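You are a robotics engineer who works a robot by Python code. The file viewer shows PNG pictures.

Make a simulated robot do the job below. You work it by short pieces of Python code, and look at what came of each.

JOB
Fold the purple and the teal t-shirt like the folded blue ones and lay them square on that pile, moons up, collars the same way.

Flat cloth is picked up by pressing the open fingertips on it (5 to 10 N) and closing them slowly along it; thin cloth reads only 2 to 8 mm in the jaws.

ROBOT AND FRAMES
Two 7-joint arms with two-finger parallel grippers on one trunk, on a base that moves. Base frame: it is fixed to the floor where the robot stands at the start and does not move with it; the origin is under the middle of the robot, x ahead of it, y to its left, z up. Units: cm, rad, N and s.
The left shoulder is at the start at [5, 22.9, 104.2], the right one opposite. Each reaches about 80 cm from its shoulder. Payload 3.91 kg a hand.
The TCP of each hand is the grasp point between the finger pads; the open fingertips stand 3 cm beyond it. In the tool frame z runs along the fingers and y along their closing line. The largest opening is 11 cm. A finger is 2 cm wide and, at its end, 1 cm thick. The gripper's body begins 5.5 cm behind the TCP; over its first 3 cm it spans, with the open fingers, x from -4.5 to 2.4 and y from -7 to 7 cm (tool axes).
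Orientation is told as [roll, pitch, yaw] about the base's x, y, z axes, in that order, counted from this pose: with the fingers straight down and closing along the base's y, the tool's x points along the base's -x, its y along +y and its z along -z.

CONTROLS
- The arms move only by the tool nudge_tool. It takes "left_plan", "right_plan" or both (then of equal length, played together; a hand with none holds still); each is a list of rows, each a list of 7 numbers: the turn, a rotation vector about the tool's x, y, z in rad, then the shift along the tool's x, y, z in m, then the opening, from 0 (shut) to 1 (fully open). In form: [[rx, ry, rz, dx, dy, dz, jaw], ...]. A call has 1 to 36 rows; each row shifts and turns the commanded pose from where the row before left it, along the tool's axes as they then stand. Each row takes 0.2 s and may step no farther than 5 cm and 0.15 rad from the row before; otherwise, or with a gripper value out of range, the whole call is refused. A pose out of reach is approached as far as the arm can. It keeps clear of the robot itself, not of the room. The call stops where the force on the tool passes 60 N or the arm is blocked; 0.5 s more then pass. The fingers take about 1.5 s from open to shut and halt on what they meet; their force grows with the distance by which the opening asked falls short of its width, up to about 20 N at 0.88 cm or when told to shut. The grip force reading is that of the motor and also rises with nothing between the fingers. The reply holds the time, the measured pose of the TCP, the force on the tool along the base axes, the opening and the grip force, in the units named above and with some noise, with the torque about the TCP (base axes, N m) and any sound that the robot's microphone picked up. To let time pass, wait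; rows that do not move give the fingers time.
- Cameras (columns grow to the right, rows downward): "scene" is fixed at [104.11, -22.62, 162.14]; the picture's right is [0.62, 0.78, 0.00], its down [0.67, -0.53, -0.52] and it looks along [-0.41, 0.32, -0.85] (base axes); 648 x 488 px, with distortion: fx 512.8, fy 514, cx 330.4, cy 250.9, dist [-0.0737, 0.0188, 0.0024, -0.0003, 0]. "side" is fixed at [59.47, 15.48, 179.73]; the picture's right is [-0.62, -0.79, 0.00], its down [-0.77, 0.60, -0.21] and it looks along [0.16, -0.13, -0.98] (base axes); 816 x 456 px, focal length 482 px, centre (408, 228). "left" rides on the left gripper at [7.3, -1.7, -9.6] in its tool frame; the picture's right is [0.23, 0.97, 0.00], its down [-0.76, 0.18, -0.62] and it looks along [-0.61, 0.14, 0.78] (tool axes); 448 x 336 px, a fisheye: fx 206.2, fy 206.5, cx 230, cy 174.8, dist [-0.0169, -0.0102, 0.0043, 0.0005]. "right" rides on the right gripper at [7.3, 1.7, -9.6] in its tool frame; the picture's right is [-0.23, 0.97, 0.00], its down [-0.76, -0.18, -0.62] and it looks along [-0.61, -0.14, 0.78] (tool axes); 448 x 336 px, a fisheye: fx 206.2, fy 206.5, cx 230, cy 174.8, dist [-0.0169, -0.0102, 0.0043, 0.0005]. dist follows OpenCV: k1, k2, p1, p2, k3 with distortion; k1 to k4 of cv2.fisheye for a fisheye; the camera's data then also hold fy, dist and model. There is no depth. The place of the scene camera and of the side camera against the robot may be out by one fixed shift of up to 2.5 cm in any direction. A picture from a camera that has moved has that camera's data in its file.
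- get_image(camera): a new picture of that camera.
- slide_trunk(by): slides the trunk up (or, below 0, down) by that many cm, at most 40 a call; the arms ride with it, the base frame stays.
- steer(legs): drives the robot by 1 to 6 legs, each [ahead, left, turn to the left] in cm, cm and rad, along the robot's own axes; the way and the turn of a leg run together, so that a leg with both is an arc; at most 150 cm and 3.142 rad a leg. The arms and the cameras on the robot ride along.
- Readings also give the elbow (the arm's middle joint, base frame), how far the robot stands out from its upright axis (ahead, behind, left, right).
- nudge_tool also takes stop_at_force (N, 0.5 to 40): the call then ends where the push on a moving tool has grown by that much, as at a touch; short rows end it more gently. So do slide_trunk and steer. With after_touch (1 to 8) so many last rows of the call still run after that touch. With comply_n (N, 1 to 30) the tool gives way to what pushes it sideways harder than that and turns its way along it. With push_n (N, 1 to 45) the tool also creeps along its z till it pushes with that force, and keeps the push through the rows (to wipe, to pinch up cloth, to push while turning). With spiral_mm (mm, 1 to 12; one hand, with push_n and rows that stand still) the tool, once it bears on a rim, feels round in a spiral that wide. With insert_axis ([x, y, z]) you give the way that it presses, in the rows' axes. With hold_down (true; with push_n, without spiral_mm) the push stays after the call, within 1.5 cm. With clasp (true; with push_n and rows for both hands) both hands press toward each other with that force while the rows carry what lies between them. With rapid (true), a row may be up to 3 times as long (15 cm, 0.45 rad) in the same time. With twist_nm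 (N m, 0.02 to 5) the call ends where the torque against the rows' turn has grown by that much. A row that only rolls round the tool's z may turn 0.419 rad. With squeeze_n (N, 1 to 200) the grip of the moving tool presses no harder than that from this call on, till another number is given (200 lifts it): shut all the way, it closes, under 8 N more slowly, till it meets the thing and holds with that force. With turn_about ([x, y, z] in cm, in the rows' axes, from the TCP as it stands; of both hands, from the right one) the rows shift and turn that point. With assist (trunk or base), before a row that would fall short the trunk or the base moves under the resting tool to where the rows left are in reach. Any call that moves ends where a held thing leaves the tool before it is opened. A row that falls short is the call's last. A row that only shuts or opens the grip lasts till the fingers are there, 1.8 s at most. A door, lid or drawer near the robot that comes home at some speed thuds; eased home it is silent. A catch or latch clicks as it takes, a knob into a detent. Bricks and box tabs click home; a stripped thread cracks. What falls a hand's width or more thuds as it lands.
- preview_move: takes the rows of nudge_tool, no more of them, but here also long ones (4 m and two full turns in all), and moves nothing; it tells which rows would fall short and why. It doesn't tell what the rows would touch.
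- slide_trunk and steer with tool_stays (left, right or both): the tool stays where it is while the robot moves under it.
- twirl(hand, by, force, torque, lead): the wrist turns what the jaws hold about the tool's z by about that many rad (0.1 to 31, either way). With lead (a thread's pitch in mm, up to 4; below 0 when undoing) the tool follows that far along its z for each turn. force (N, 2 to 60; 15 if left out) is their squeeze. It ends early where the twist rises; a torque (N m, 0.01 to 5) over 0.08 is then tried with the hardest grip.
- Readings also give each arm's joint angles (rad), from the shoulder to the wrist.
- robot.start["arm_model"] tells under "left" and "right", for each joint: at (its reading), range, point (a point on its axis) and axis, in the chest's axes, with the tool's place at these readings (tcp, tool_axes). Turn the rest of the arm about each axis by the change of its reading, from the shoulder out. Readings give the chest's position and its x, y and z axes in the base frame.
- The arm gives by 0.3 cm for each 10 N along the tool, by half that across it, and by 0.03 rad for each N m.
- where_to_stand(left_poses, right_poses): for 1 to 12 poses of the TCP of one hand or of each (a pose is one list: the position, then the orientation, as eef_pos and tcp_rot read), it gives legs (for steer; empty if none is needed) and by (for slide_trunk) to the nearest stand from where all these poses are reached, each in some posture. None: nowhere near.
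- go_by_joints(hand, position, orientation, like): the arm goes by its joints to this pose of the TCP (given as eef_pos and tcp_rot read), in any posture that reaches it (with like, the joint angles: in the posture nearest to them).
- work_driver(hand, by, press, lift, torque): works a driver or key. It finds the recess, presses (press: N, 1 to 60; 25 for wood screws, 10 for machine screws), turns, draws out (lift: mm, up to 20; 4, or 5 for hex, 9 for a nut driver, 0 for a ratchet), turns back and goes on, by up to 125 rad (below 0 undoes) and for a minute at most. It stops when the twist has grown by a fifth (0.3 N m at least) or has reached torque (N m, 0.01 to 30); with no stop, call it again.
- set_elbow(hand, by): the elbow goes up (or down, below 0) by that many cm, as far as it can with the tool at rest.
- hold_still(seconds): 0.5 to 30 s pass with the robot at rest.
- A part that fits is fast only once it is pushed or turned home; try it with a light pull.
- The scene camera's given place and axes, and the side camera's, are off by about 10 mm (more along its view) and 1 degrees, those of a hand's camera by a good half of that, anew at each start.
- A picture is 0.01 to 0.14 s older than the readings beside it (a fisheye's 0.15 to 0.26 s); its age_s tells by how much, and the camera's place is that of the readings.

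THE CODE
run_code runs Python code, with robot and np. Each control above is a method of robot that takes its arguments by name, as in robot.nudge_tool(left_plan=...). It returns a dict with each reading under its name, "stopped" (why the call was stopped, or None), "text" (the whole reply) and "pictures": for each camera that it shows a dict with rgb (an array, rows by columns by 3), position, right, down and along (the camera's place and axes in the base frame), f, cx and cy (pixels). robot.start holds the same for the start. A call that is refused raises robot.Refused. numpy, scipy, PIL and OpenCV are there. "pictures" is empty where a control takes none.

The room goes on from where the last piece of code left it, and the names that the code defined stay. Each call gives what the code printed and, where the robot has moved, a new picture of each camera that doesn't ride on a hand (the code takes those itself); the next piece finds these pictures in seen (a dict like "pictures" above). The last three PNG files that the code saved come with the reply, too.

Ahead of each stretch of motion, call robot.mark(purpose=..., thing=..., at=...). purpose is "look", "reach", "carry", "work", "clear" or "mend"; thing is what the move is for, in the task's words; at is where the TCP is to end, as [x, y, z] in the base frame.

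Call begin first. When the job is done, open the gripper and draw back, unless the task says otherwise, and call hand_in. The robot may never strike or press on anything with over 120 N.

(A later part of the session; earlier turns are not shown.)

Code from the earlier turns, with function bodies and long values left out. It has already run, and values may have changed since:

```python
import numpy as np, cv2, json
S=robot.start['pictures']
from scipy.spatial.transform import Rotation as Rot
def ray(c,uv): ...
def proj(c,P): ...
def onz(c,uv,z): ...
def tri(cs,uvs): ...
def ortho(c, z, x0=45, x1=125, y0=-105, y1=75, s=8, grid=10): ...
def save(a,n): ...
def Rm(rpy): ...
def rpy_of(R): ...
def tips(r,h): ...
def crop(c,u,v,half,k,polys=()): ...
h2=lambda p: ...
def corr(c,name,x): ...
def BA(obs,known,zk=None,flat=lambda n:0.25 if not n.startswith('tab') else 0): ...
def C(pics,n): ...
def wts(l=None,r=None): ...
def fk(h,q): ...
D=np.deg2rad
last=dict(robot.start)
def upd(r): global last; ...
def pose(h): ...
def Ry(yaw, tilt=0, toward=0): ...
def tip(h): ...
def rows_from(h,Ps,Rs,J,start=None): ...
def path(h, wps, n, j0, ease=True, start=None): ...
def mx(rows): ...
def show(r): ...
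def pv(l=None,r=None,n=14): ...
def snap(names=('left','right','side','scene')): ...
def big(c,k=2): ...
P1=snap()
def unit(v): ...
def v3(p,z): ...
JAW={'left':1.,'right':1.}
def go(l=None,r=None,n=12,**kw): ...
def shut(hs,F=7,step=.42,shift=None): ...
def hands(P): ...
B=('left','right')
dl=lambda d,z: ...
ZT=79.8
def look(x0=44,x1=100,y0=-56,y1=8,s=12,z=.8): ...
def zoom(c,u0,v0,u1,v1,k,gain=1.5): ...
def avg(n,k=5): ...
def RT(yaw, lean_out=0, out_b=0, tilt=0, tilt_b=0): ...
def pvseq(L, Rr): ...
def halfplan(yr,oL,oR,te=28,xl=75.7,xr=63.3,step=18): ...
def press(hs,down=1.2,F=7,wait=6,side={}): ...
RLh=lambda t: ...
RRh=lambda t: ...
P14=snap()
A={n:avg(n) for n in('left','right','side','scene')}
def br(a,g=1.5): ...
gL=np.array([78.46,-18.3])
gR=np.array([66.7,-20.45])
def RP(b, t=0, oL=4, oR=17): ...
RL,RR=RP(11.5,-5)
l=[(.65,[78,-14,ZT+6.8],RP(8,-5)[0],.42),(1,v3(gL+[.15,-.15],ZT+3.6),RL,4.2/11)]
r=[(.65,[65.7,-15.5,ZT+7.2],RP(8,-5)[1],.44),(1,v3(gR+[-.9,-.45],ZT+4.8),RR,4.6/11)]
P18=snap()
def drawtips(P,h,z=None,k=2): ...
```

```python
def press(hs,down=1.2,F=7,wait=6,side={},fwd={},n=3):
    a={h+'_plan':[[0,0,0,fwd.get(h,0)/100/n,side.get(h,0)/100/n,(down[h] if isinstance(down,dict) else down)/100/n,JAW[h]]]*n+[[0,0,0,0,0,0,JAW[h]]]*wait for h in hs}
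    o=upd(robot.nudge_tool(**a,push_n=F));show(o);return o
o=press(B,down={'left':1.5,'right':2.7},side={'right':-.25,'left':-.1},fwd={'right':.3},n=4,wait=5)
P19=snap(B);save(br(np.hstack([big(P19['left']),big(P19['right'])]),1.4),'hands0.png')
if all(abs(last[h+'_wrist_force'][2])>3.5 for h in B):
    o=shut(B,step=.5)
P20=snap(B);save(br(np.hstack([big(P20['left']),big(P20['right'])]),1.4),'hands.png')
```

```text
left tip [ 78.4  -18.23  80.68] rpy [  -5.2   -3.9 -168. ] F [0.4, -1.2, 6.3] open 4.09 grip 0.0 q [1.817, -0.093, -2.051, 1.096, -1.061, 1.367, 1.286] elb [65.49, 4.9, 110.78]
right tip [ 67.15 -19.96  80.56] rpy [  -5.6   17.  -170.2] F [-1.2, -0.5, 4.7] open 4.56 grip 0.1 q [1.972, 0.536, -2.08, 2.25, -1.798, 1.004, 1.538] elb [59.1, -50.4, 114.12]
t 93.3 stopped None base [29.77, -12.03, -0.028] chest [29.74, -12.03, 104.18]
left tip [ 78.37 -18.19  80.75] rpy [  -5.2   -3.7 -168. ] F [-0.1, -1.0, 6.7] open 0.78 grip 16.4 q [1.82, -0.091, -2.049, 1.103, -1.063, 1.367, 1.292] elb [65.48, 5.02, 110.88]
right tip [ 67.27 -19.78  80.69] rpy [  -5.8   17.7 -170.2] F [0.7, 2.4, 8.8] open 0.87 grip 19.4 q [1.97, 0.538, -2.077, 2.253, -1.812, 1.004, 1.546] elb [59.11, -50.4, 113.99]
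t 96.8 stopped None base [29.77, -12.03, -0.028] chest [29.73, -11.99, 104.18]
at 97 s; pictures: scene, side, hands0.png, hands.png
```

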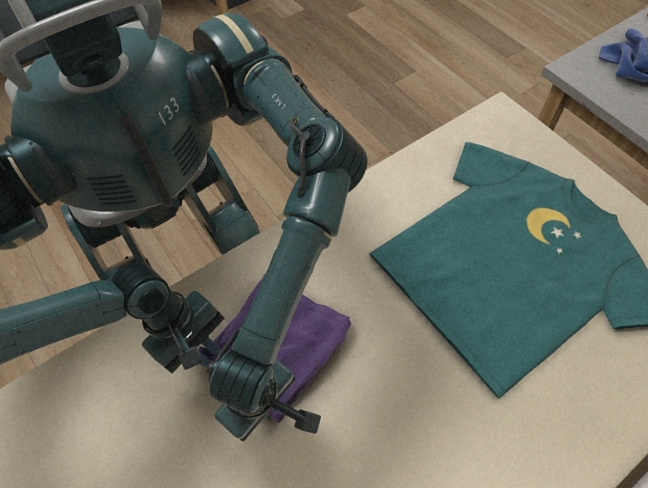

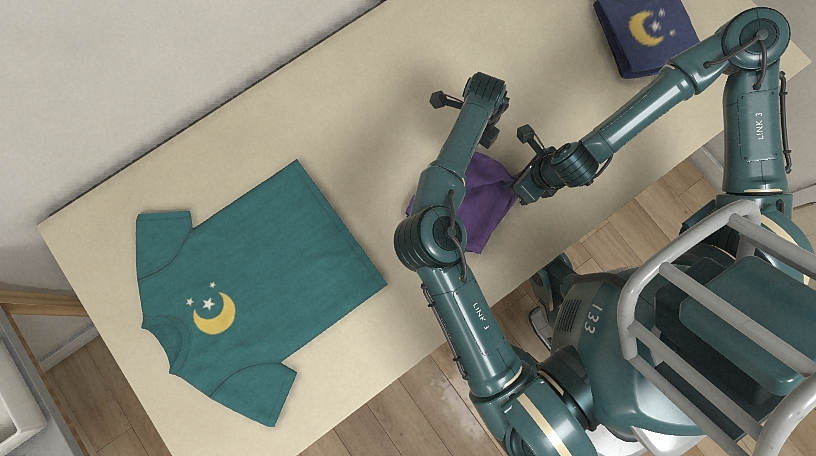

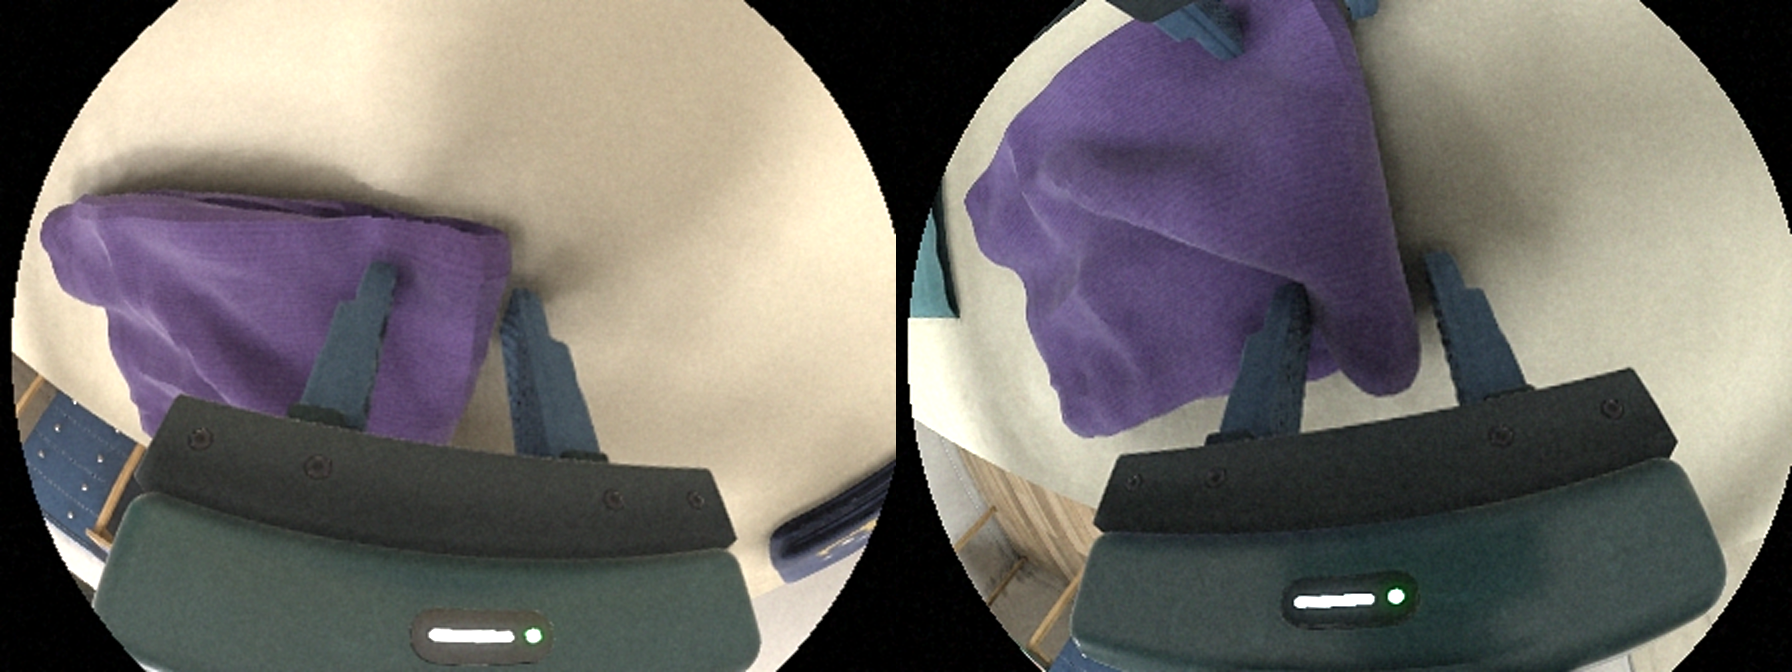

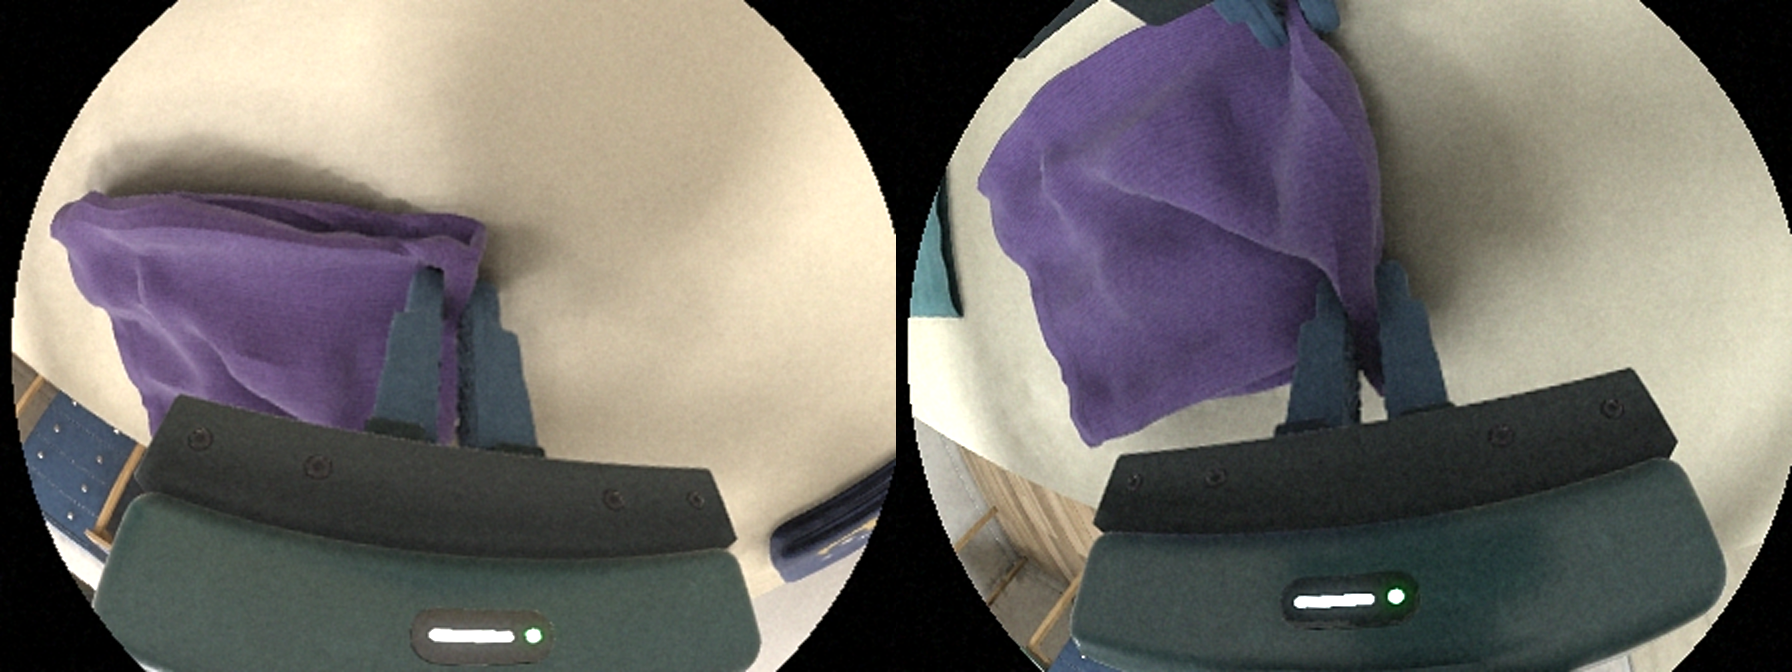

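```python
tL,tR=tip('left'),tip('right');cen=(tL+tR)/2;HALF=np.linalg.norm((tL-tR)[:2])/2+.15;b0=np.rad2deg(np.arctan2(*(tL-tR)[1::-1]))
print(cen,HALF,b0)
def pairwp(seq,jaw=0,db=None,oL=4,oR=17,half=None):
    l=[];r=[];db=DB if db is None else db
    for w in seq:
        t,c,z,b,tilt=w[:5];j=w[5] if len(w)>5 else jaw
        e=np.array([np.cos(D(b)),np.sin(D(b))])*(half or HALF);RL,RR=RP(b+db,tilt,oL,oR)
        l.append((t,v3(np.array(c)+e,z),RL,j));r.append((t,v3(np.array(c)-e,z),RR,j))
    return l,r
DB=11.5-b0
robot.mark(purpose="carry",thing="folded purple t-shirt, to the blue pile",at=[67,-65,89])
l,r=pairwp([(.15,cen[:2]+[-.2,.6],ZT+4,b0,-3),(.4,cen[:2]+[-1,4.5],ZT+13,b0+3,0),(.62,cen[:2]+[-.5,6],ZT+21.5,b0+18,4),(1,[76,-14],ZT+27,72,14)])
o=go(l,r,n=22)
P21=snap();save(br(np.hstack([big(P21['left']),big(P21['right'])]),1.3),'hands.png')
save(np.hstack([ortho(C(P1,'right'),0,-20,70,-150,-60,7,10),ortho(C(S,'side'),0,-20,70,-150,-60,7,10)]),'wall.png')
```

```text
[ 72.82307859 -18.98534473  80.71768597] 5.756558102377055 8.117087309167056
left tip [ 77.86  -8.5  106.39] rpy [  13.7   -4.3 -105.8] F [-0.7, -3.0, 0.0] open 0.68 grip 15.4 q [2.438, 0.353, -2.021, 1.504, -0.876, 1.346, 2.314] elb [55.89, 18.9, 126.19]
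right tip [ 74.46 -19.39 106.34] rpy [  14.4   16.  -100.6] F [0.7, 2.9, -0.6] open 0.81 grip 18.6 q [2.136, 0.56, -1.534, 1.742, -1.234, 1.492, -0.147] elb [56.4, -50.7, 118.8]
t 101.9 stopped None base [29.77, -12.03, -0.028] chest [29.8, -12.02, 104.12]
at 102 s; pictures: scene, side, hands.png, wall.png
```

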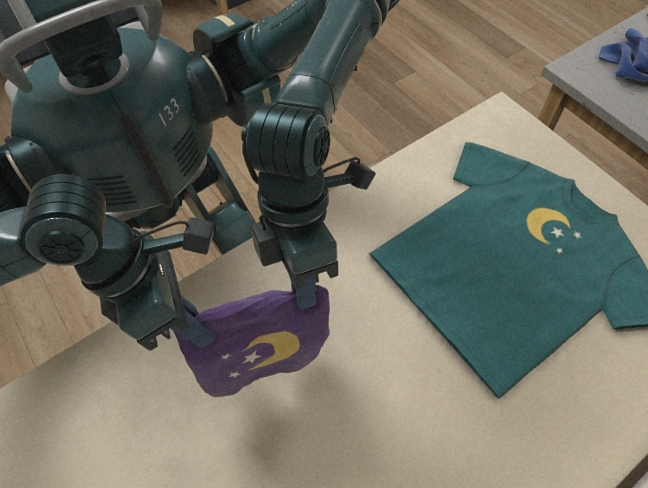

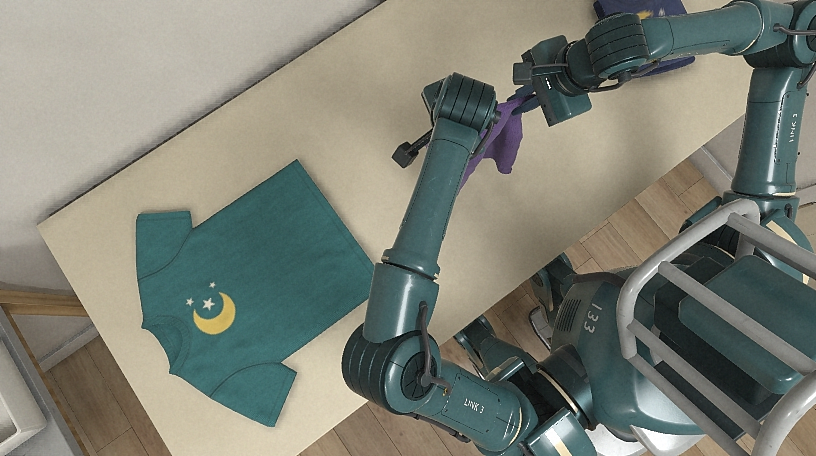

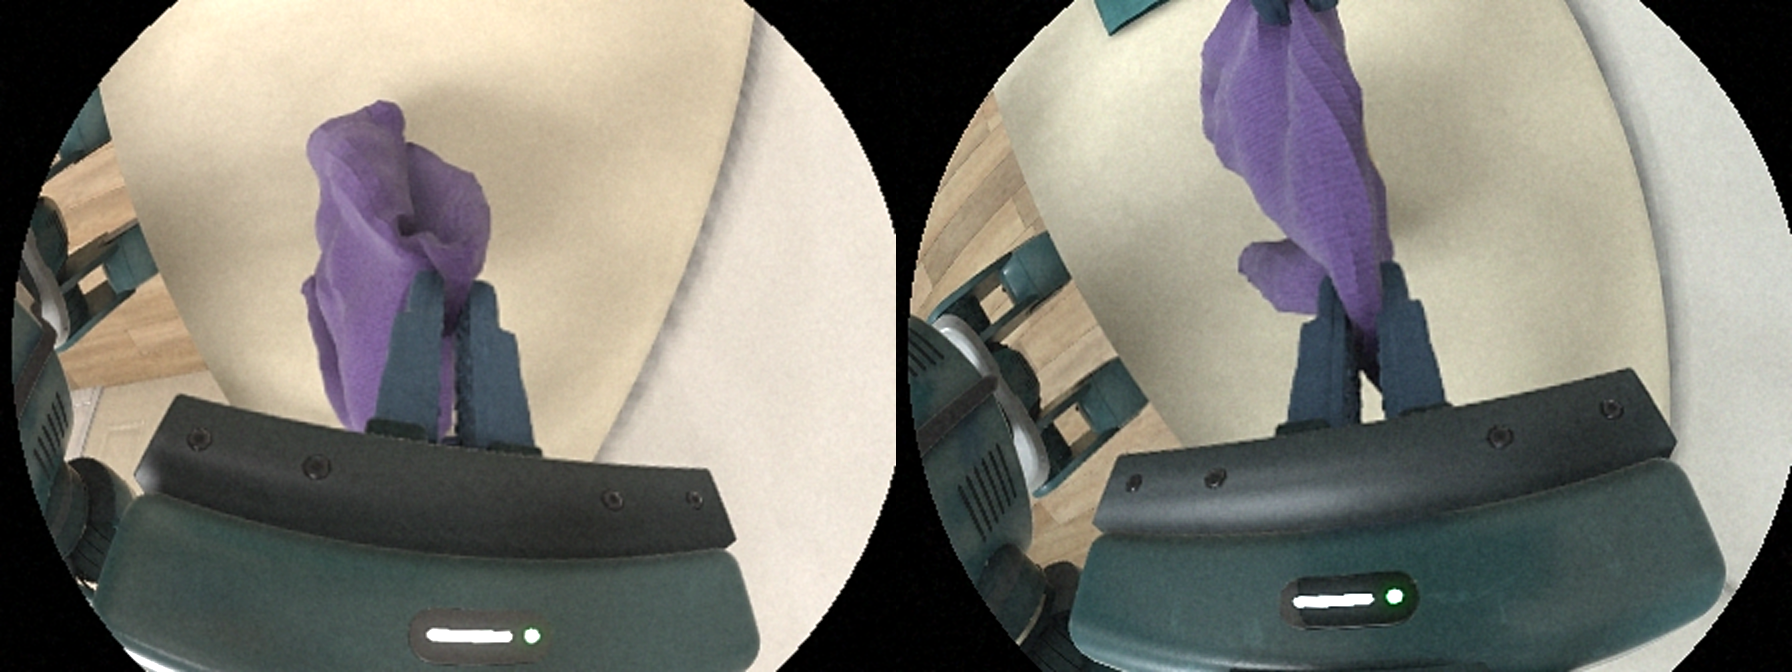

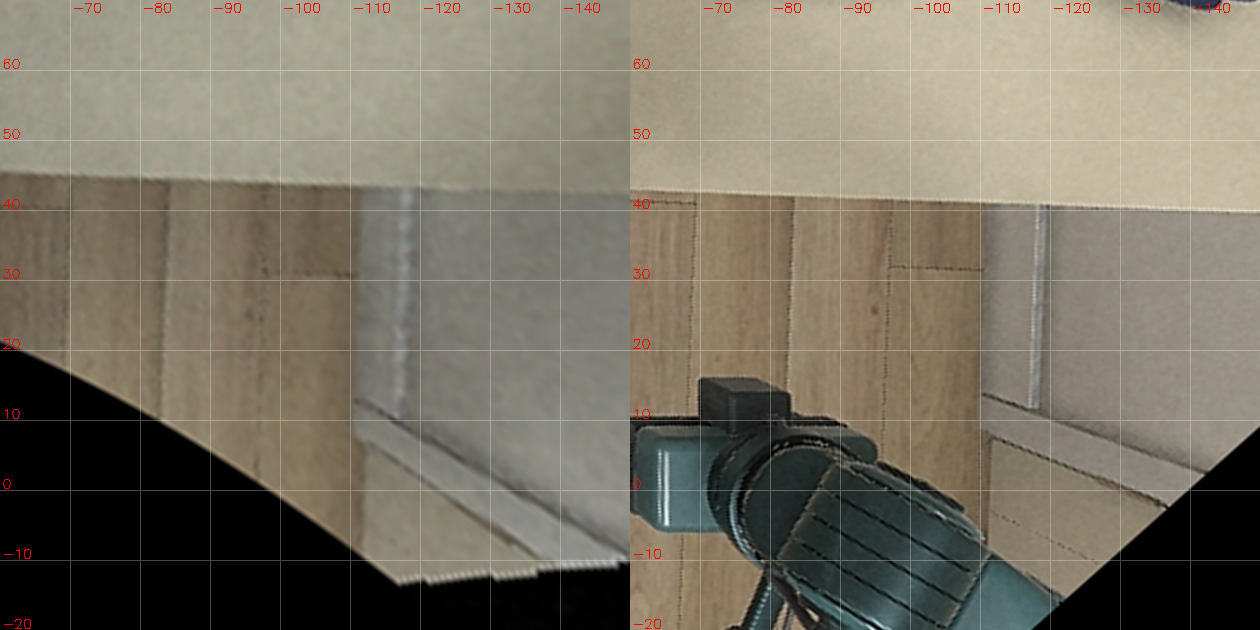

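```python
A={n:avg(n) for n in('left','right','side','scene')}
save(np.hstack([zoom(A['scene'],165,270,345,420,5,1.7),zoom(A['side'],440,70,560,220,5,1.7)]),'z.png')
save(np.hstack([zoom(A['left'],130,30,280,230,5,1.4),zoom(A['right'],130,0,280,200,5,1.4)]),'z2.png')
def emu(wps,base):
    # express world waypoints, as seen from a planned stand, relative to the present stand
    bx,by,bh=base;cx,cy,_=last['chest position'];ch=last['robot x, y, heading'][2]
    Q=Rot.from_euler('z',ch-D(bh)).as_matrix()
    return [(Q@(np.array(w[1])-[bx,by,0])+[cx,cy,0],Q@w[2]) for w in wps]
PD=np.array([np.cos(D(-20.3)),np.sin(D(-20.3))]);PF=np.array([66.7,-64.6]);ZP=83.8
seq=[(0,PF+PD*23,ZP+22,69.7,20),(0,PF+PD*22,ZP+18,69.7,22),(0,PF+PD*11,ZP+9,69.7,30),(0,PF+PD*2,ZP+3,69.7,40),(0,PF+PD*-3,ZP+4,69.7,35)]
l,r=pairwp(seq)
for base in((28,-55,-1.6),(28,-52,-8),(29,-52,-12),(26,-52,-12),(29,-48,-16)):
    print(base,pvseq(emu(l,base),emu(r,base))[:400])
```

```text
(28, -55, -1.6) left hand would fall short: row 1 (row 1: joint 2 at its end (1 is at the shoulder); short by 2.0 cm and 0.017 rad; another posture of the arm reaches the last pose; with assist the robot looks for a place from which the rows are in reach)
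right hand would fall short: row 4, 5 (row 4: joint 4 at its end (1 is at the shoulder); short by 2.8 cm and 0.035 rad; the last pose is in reach with the trunk
(28, -52, -8) left hand would fall short: row 1 (row 1: joint 2 at its end (1 is at the shoulder); short by 1.0 cm and 0.0 rad; another posture of the arm reaches the last pose; with assist the robot looks for a place from which the rows are in reach)
right hand would fall short: row 4, 5 (row 4: joint 4 at its end (1 is at the shoulder); short by 0.5 cm and 0.0 rad; the last pose is in reach with the trunk mov
(29, -52, -12) left hand would fall short: row 5 (row 5: joint 6, 7 at its end (1 is at the shoulder); short by 1.8 cm and 0.035 rad; another posture of the arm reaches the last pose; with assist the robot looks for a place from which the rows are in reach)
right hand would fall short: row 5 (row 5: joint 4 at its end (1 is at the shoulder); short by 4.6 cm and 0.07 rad; the last pose is in reach with the trunk 
(26, -52, -12) left hand would fall short: row 1 (row 1: the arm is stretched; short by 1.0 cm and 0.017 rad; another posture of the arm reaches the last pose; with assist the robot looks for a place from which the rows are in reach)
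(29, -48, -16) left hand would fall short: row 5 (row 5: joint 6, 7 at its end (1 is at the shoulder); short by 3.2 cm and 0.052 rad; another posture of the arm reaches the last pose; with assist the robot looks for a place from which the rows are in reach)
right hand would fall short: row 5 (row 5: joint 4 at its end (1 is at the shoulder); short by 2.4 cm and 0.035 rad; the last pose is in reach with the trunk
at 103 s; pictures: scene, side, z.png, z2.png
```

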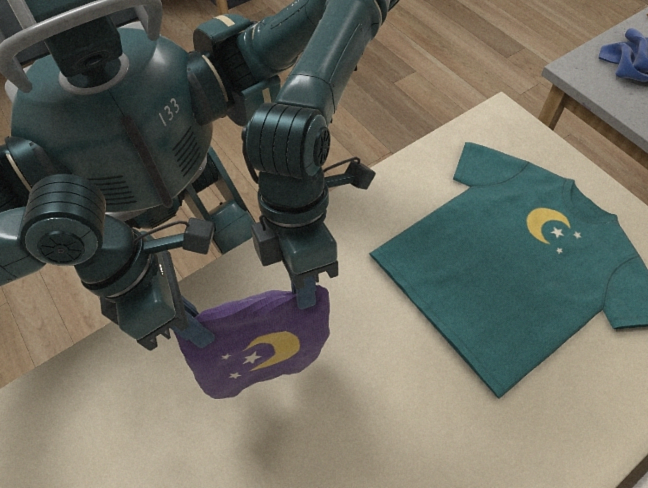

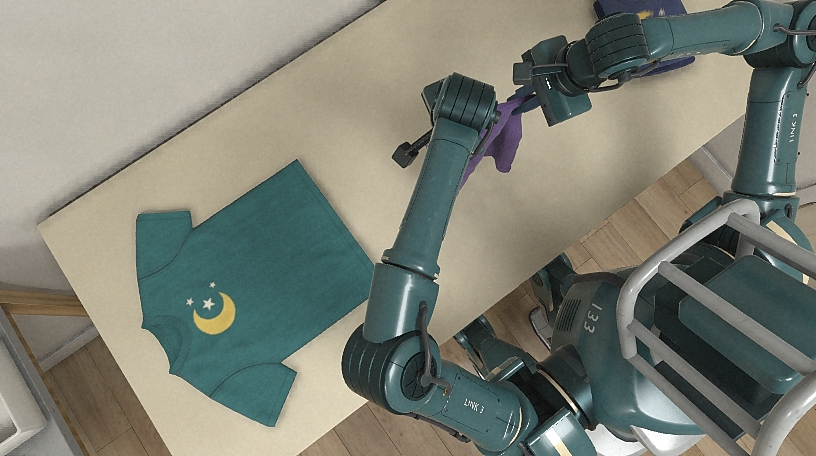

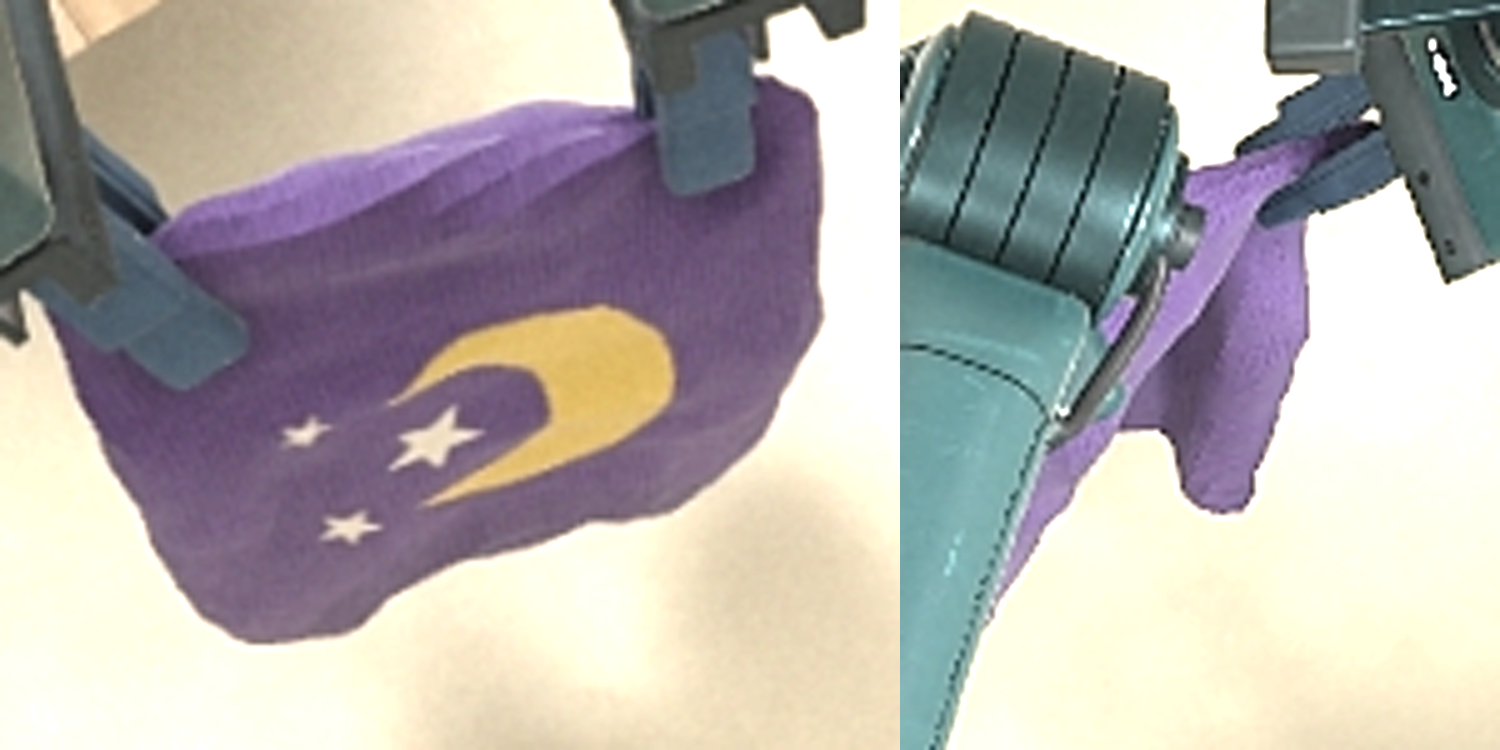

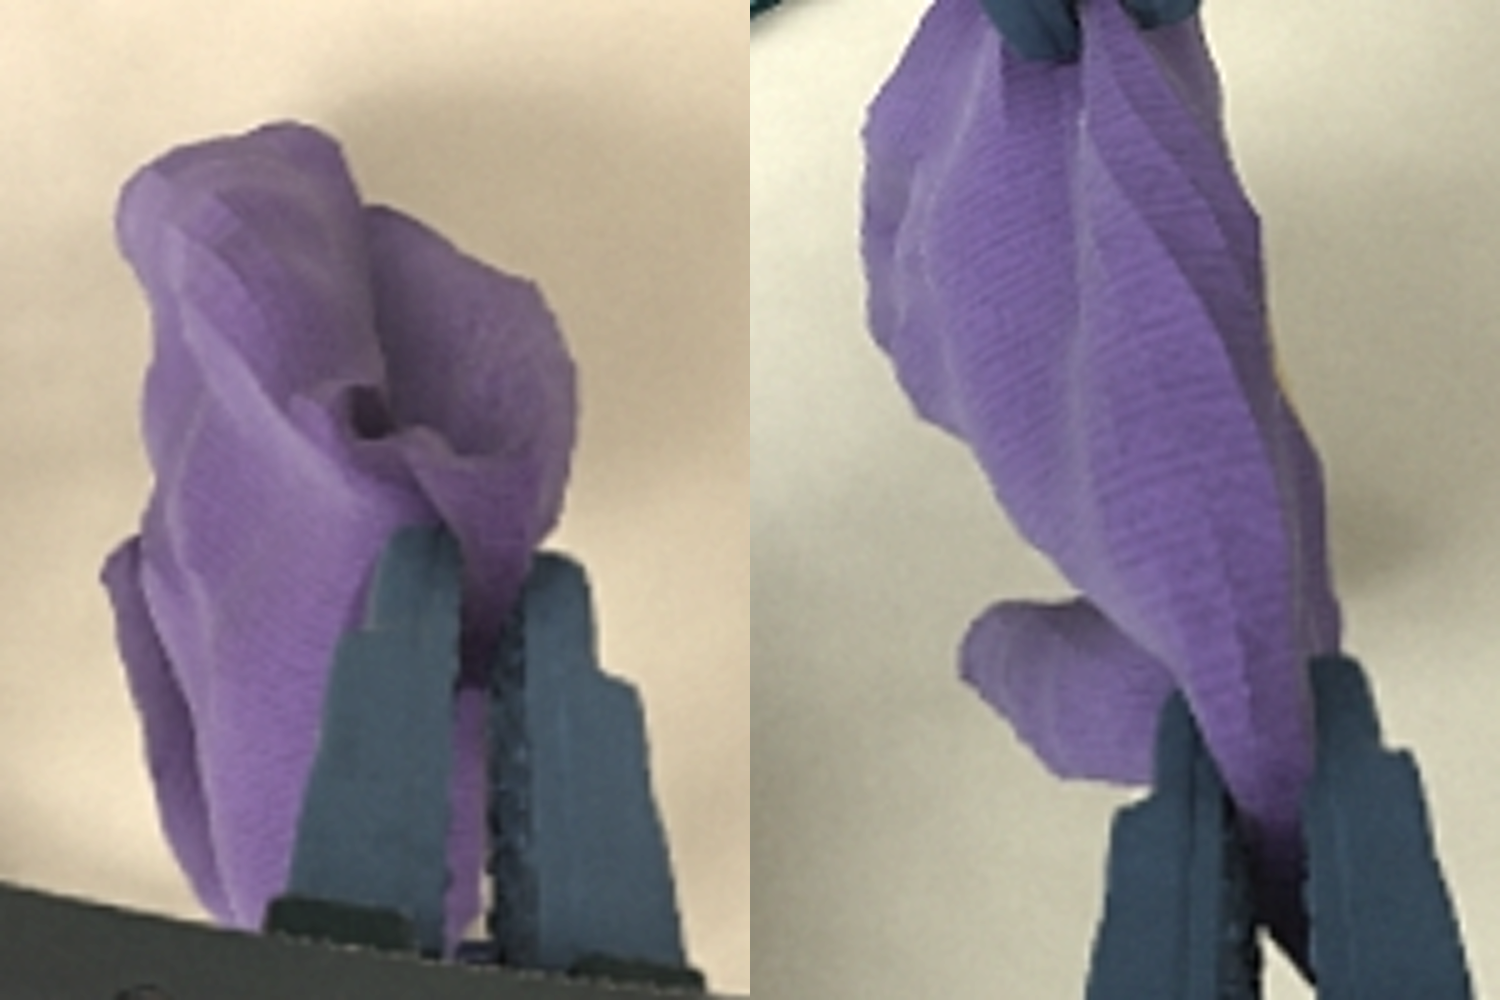

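```python
cs={n:C(A,n) for n in A}
print('lobe',tri([cs['side'],cs['right']],[(503,171),(173,130)]),tri([cs['side'],cs['left']],[(503,171),(151,145)]),tri([cs['right'],cs['left']],[(173,130),(151,145)]))
def planeview(c,o,e1,e2,w,h,s=20):
    a=np.arange(-w,w,1/s);b=np.arange(-4,h,1/s);Bq,Aq=np.meshgrid(b,a,indexing='ij')
    uv=proj(c,o+Aq.reshape(-1,1)*e1+Bq.reshape(-1,1)*e2).astype(np.float32)
    im=cv2.remap(c['rgb'],uv[:,0].reshape(Aq.shape),uv[:,1].reshape(Aq.shape),cv2.INTER_CUBIC);im=np.ascontiguousarray(br(im,1.5))
    for k in range(0,h,5): cv2.line(im,(0,(k+4)*s),(im.shape[1],(k+4)*s),(255,255,255),1);cv2.putText(im,str(k),(2,(k+4)*s),0,.5,(255,0,0),1)
    cv2.line(im,(w*s,0),(w*s,im.shape[0]),(255,255,255),1)
    return im
tL,tR=tip('left'),tip('right');o3=(tL+tR)/2;e1=unit(tL-tR);nn=np.array([e1[1],-e1[0],0])
save(np.hstack([planeview(cs['scene'],o3+nn*d,e1,np.array([0,0,-1.]),13,26) for d in(0,1.5)]+[planeview(cs['side'],o3-nn*2,e1,np.array([0,0,-1.]),13,26)]),'z.png')
for n in('left','right'): print(n,cs[n]['position'].round(1))
for nm,uv,n in(('L far lobe',(187,55),'left'),('L far lobe2',(154,72),'left'),('L moon side',(204,71),'left'),('L moon side2',(244,104),'left')):
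    print(nm,[onz(cs[n],uv,z)[0].round(1) for z in(100,95,90,86)])
```

```text
lobe (array([ 68.99010337, -17.00289687,  90.68840798]), [0.01, 0.01]) (array([ 68.96764746, -16.62437797,  92.55599271]), [0.37, 0.37]) (array([ 69.23667567, -16.88632998,  92.6991698 ]), [0.05, 0.05])
left [ 75.9   0.7 117.7]
right [ 73.3 -15.4 121.1]
L far lobe [array([ 76.1,  -3.1, 100. ]), array([76.2, -4.2, 95. ]), array([76.2, -5.2, 90. ]), array([76.3, -6.1, 86. ])]
L far lobe2 [array([ 73.1,  -4.1, 100. ]), array([72.4, -5.5, 95. ]), array([71.6, -6.8, 90. ]), array([70.9, -7.9, 86. ])]
L moon side [array([ 77.4,  -4.8, 100. ]), array([77.9, -6.3, 95. ]), array([78.3, -7.9, 90. ]), array([78.6, -9.1, 86. ])]
L moon side2 [array([ 81.1,  -8.6, 100. ]), array([ 82.5, -11.2,  95. ]), array([ 84. , -13.8,  90. ]), array([ 85.2, -15.9,  86. ])]
at 103 s; pictures: z.png
```

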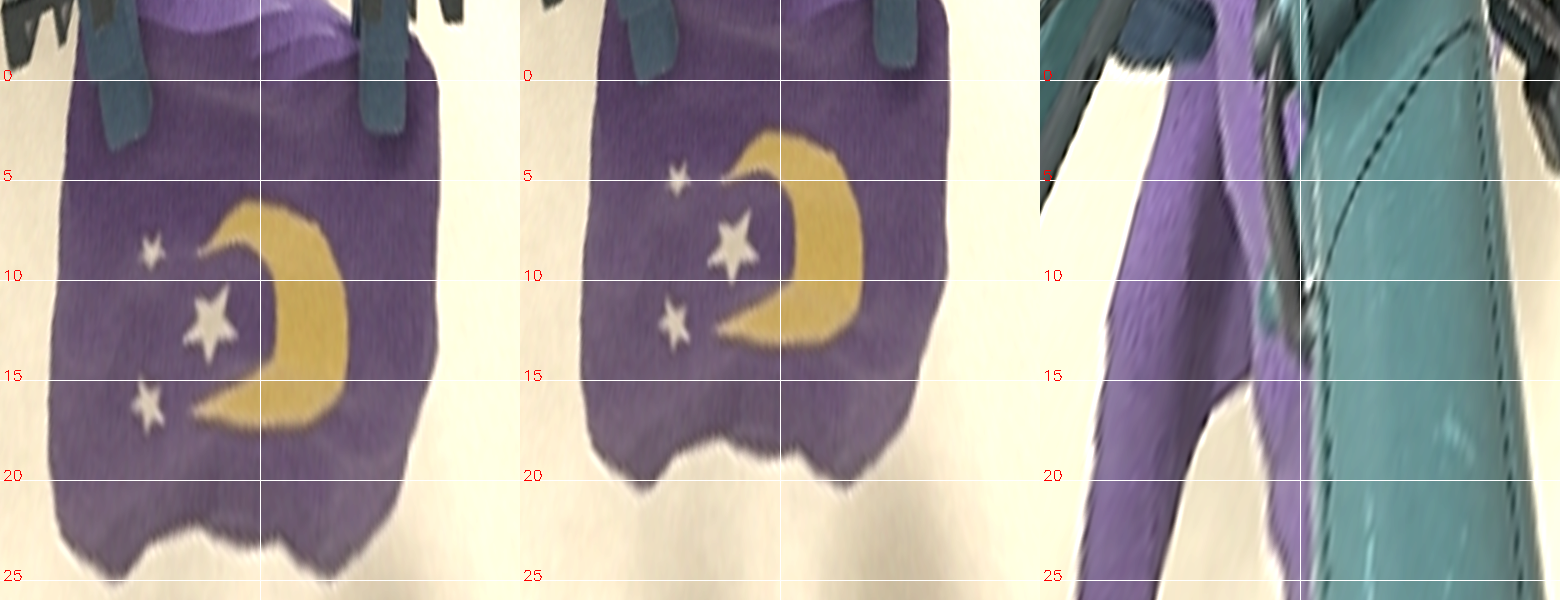

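```python
HALF-=.27
PL=np.array([-PD[1],PD[0]])
def pp(s,lat=.4): return PF+PD*s+PL*lat
BB=73.5
seq=[(0,pp(25),ZP+22.5,BB,38),(0,pp(26),ZP+15,BB,40),(0,pp(16),ZP+10,BB,40),(0,pp(8),ZP+4.5,BB,36),(0,pp(2.5),ZP+3,BB,32),(0,pp(-1.5),ZP+4,BB,25)]
l,r=pairwp(seq)
for base in((28,-52,-12),(28,-54,-12),(27,-54,-15),(28,-54,-15),(28,-52,-18),(26,-54,-12)):
    print(base,pvseq(emu(l,base),emu(r,base))[:400])
```

```text
(28, -52, -12) left hand would fall short: row 6 (row 6: joint 6, 7 at its end (1 is at the shoulder); short by 1.5 cm and 0.035 rad; another posture of the arm reaches the last pose; with assist the robot looks for a place from which the rows are in reach)
(28, -54, -12) left hand would fall short: row 6 (row 6: joint 6, 7 at its end (1 is at the shoulder); short by 1.2 cm and 0.035 rad; another posture of the arm reaches the last pose; with assist the robot looks for a place from which the rows are in reach)
(27, -54, -15) left hand would fall short: row 6 (row 6: joint 6, 7 at its end (1 is at the shoulder); short by 1.4 cm and 0.035 rad; another posture of the arm reaches the last pose; with assist the robot looks for a place from which the rows are in reach)
(28, -54, -15) left hand would fall short: row 6 (row 6: joint 6, 7 at its end (1 is at the shoulder); short by 2.4 cm and 0.07 rad; another posture of the arm reaches the last pose; with assist the robot looks for a place from which the rows are in reach)
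(28, -52, -18) left hand would fall short: row 6 (row 6: joint 6, 7 at its end (1 is at the shoulder); short by 3.5 cm and 0.105 rad; another posture of the arm reaches the last pose; with assist the robot looks for a place from which the rows are in reach)
(26, -54, -12) every row is in reach
at 103 s; pictures: scene, side
```

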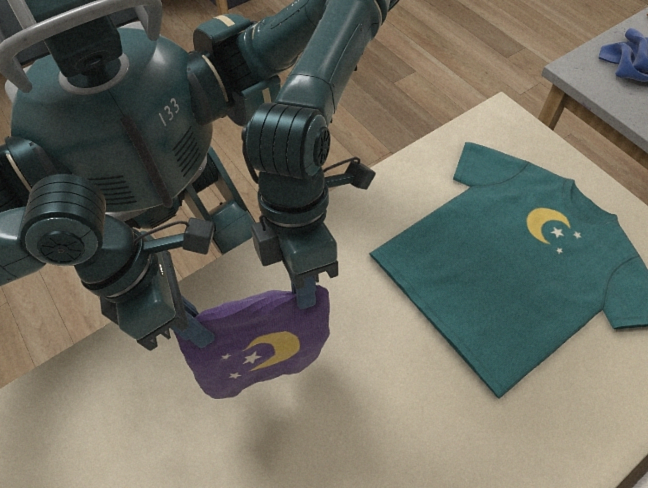

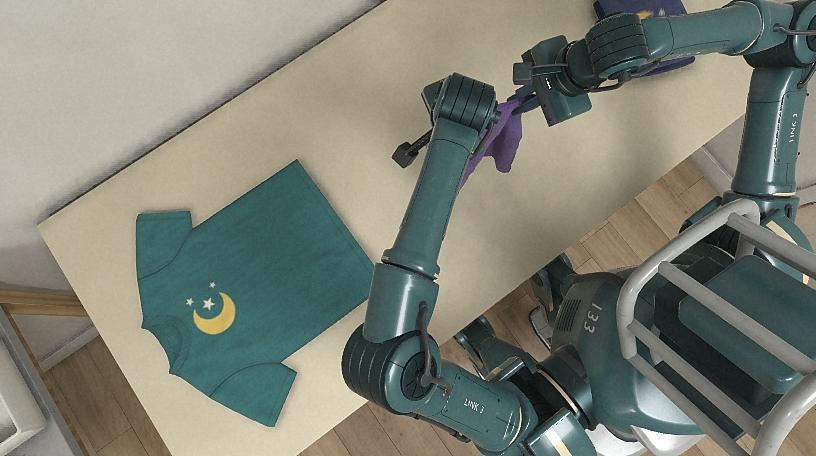

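```python
STAND=(26.2,-54,-12)
l,r=pairwp([(1,pp(24),ZP+23.5,BB,38)])
l=[(1,*emu(l,STAND)[0],0)];r=[(1,*emu(r,STAND)[0],0)]
o=go(l,r,n=13)
P22=snap();save(br(np.hstack([big(P22['left']),big(P22['right'])]),1.3),'hands.png')
def leg_to(x,y,hd):
    cx,cy,_=last['chest position'];ch=last['robot x, y, heading'][2];dh=D(hd)-ch;m=ch+dh/2;k=np.sinc(dh/2/np.pi)
    dx,dy=x-cx,y-cy
    return [float((dx*np.cos(m)+dy*np.sin(m))/k),float((-dx*np.sin(m)+dy*np.cos(m))/k),float(dh)]
print(leg_to(*STAND))
```

```text
left tip [ 95.76 -13.43 107.34] rpy [ 38.3  -3.2 -95.1] F [-0.6, -2.7, -0.1] open 0.68 grip 14.7 q [2.255, 0.038, -2.14, 1.004, -1.169, 1.054, 2.416] elb [60.3, 9.31, 122.9]
right tip [ 94.65 -24.29 107.23] rpy [ 39.1  13.4 -82. ] F [0.6, 3.0, -0.4] open 0.78 grip 17.8 q [1.96, 0.487, -1.562, 1.258, -1.543, 1.183, -0.84] elb [59.69, -48.78, 114.9]
t 106.2 stopped None base [29.77, -12.03, -0.028] chest [29.79, -12.02, 104.12]
[1.4093582789176022, -42.16752622923117, -0.18143951023931956]
at 107 s; pictures: scene, side, hands.png
```

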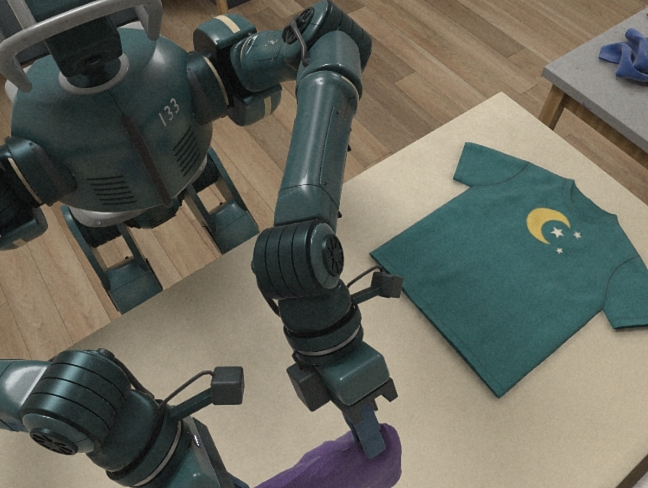

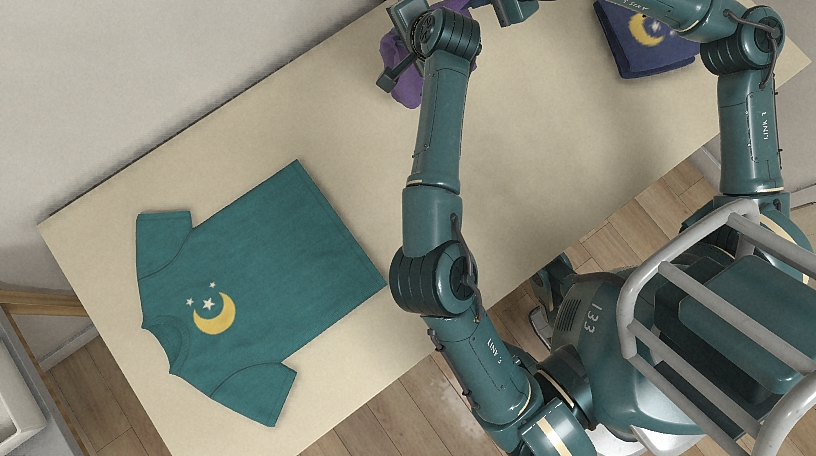

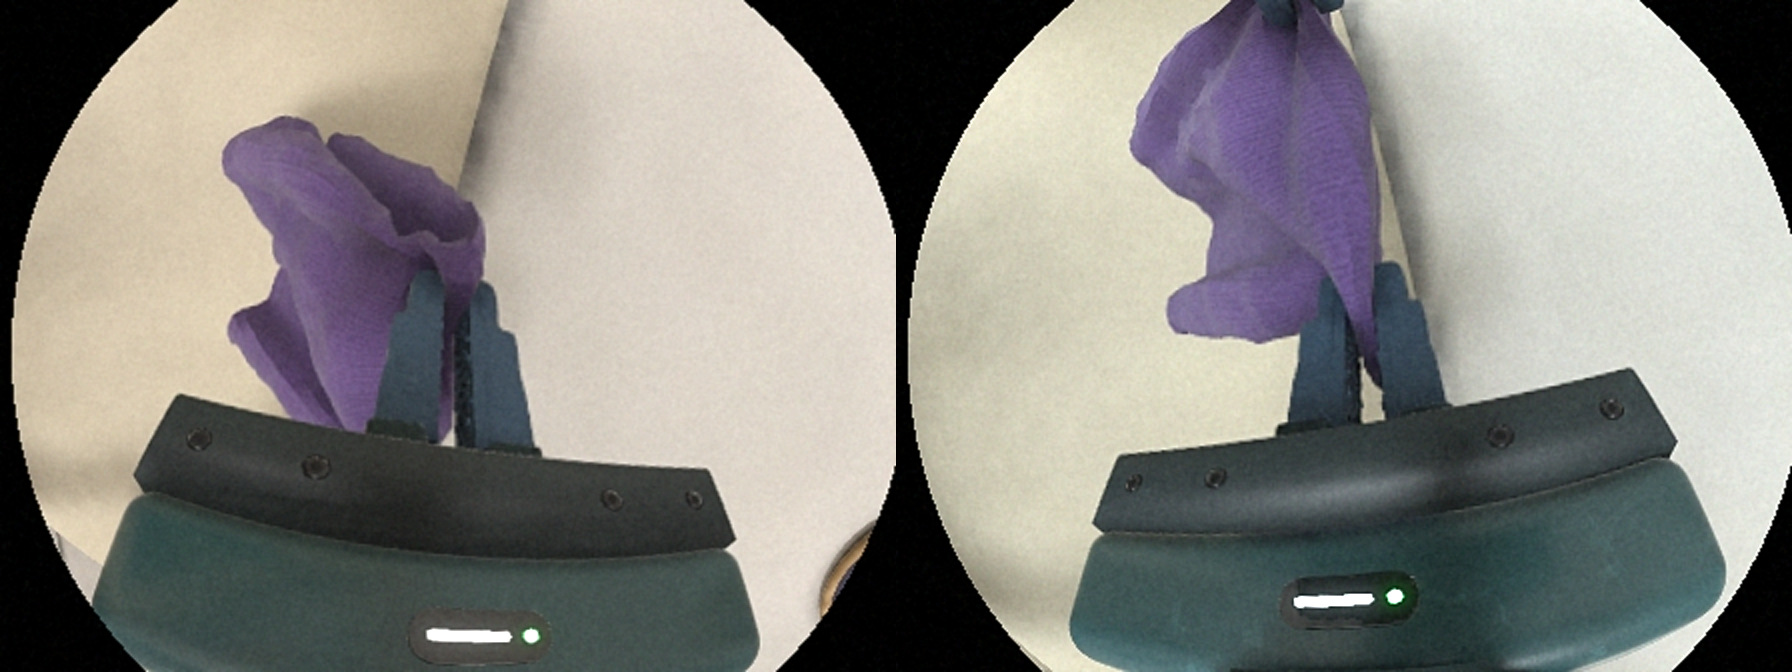

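```python
cs={n:C(P22,n) for n in P22}
tL,tR=tip('left'),tip('right');o3=(tL+tR)/2
p,e=tri([cs['left'],cs['right']],[h2((229,327)),h2((1168-896,306))]);print('right lobe',(p-o3).round(1),e)
p,e=tri([cs['left'],cs['side']],[h2((228,150)),(412,107)]);print('left lobe',(p-o3).round(1),e)
o=upd(robot.steer(legs=[leg_to(*STAND)]));show(o)
P23=snap();save(br(np.hstack([big(P23['left']),big(P23['right'])]),1.3),'hands.png')
```

```text
right lobe [ -6.1  -4.9 -13.7] [0.1, 0.1]
left lobe [ -3.6   5.6 -20.6] [0.41, 0.41]
left tip [ 90.46 -66.72 107.38] rpy [  38.4   -3.3 -105.6] F [-1.1, -3.1, -0.3] open 0.68 grip 14.7 q [2.257, 0.038, -2.14, 1.004, -1.169, 1.052, 2.419] elb [59.8, -37.9, 122.88]
right tip [ 87.33 -77.2  107.26] rpy [ 39.1  13.4 -92.5] F [1.4, 3.1, -0.6] open 0.78 grip 18.2 q [1.96, 0.489, -1.56, 1.258, -1.543, 1.183, -0.841] elb [48.41, -94.92, 114.9]
t 111.6 stopped None base [25.76, -52.93, -0.223] chest [25.91, -53.22, 104.12]
at 112 s; pictures: scene, side, hands.png
```

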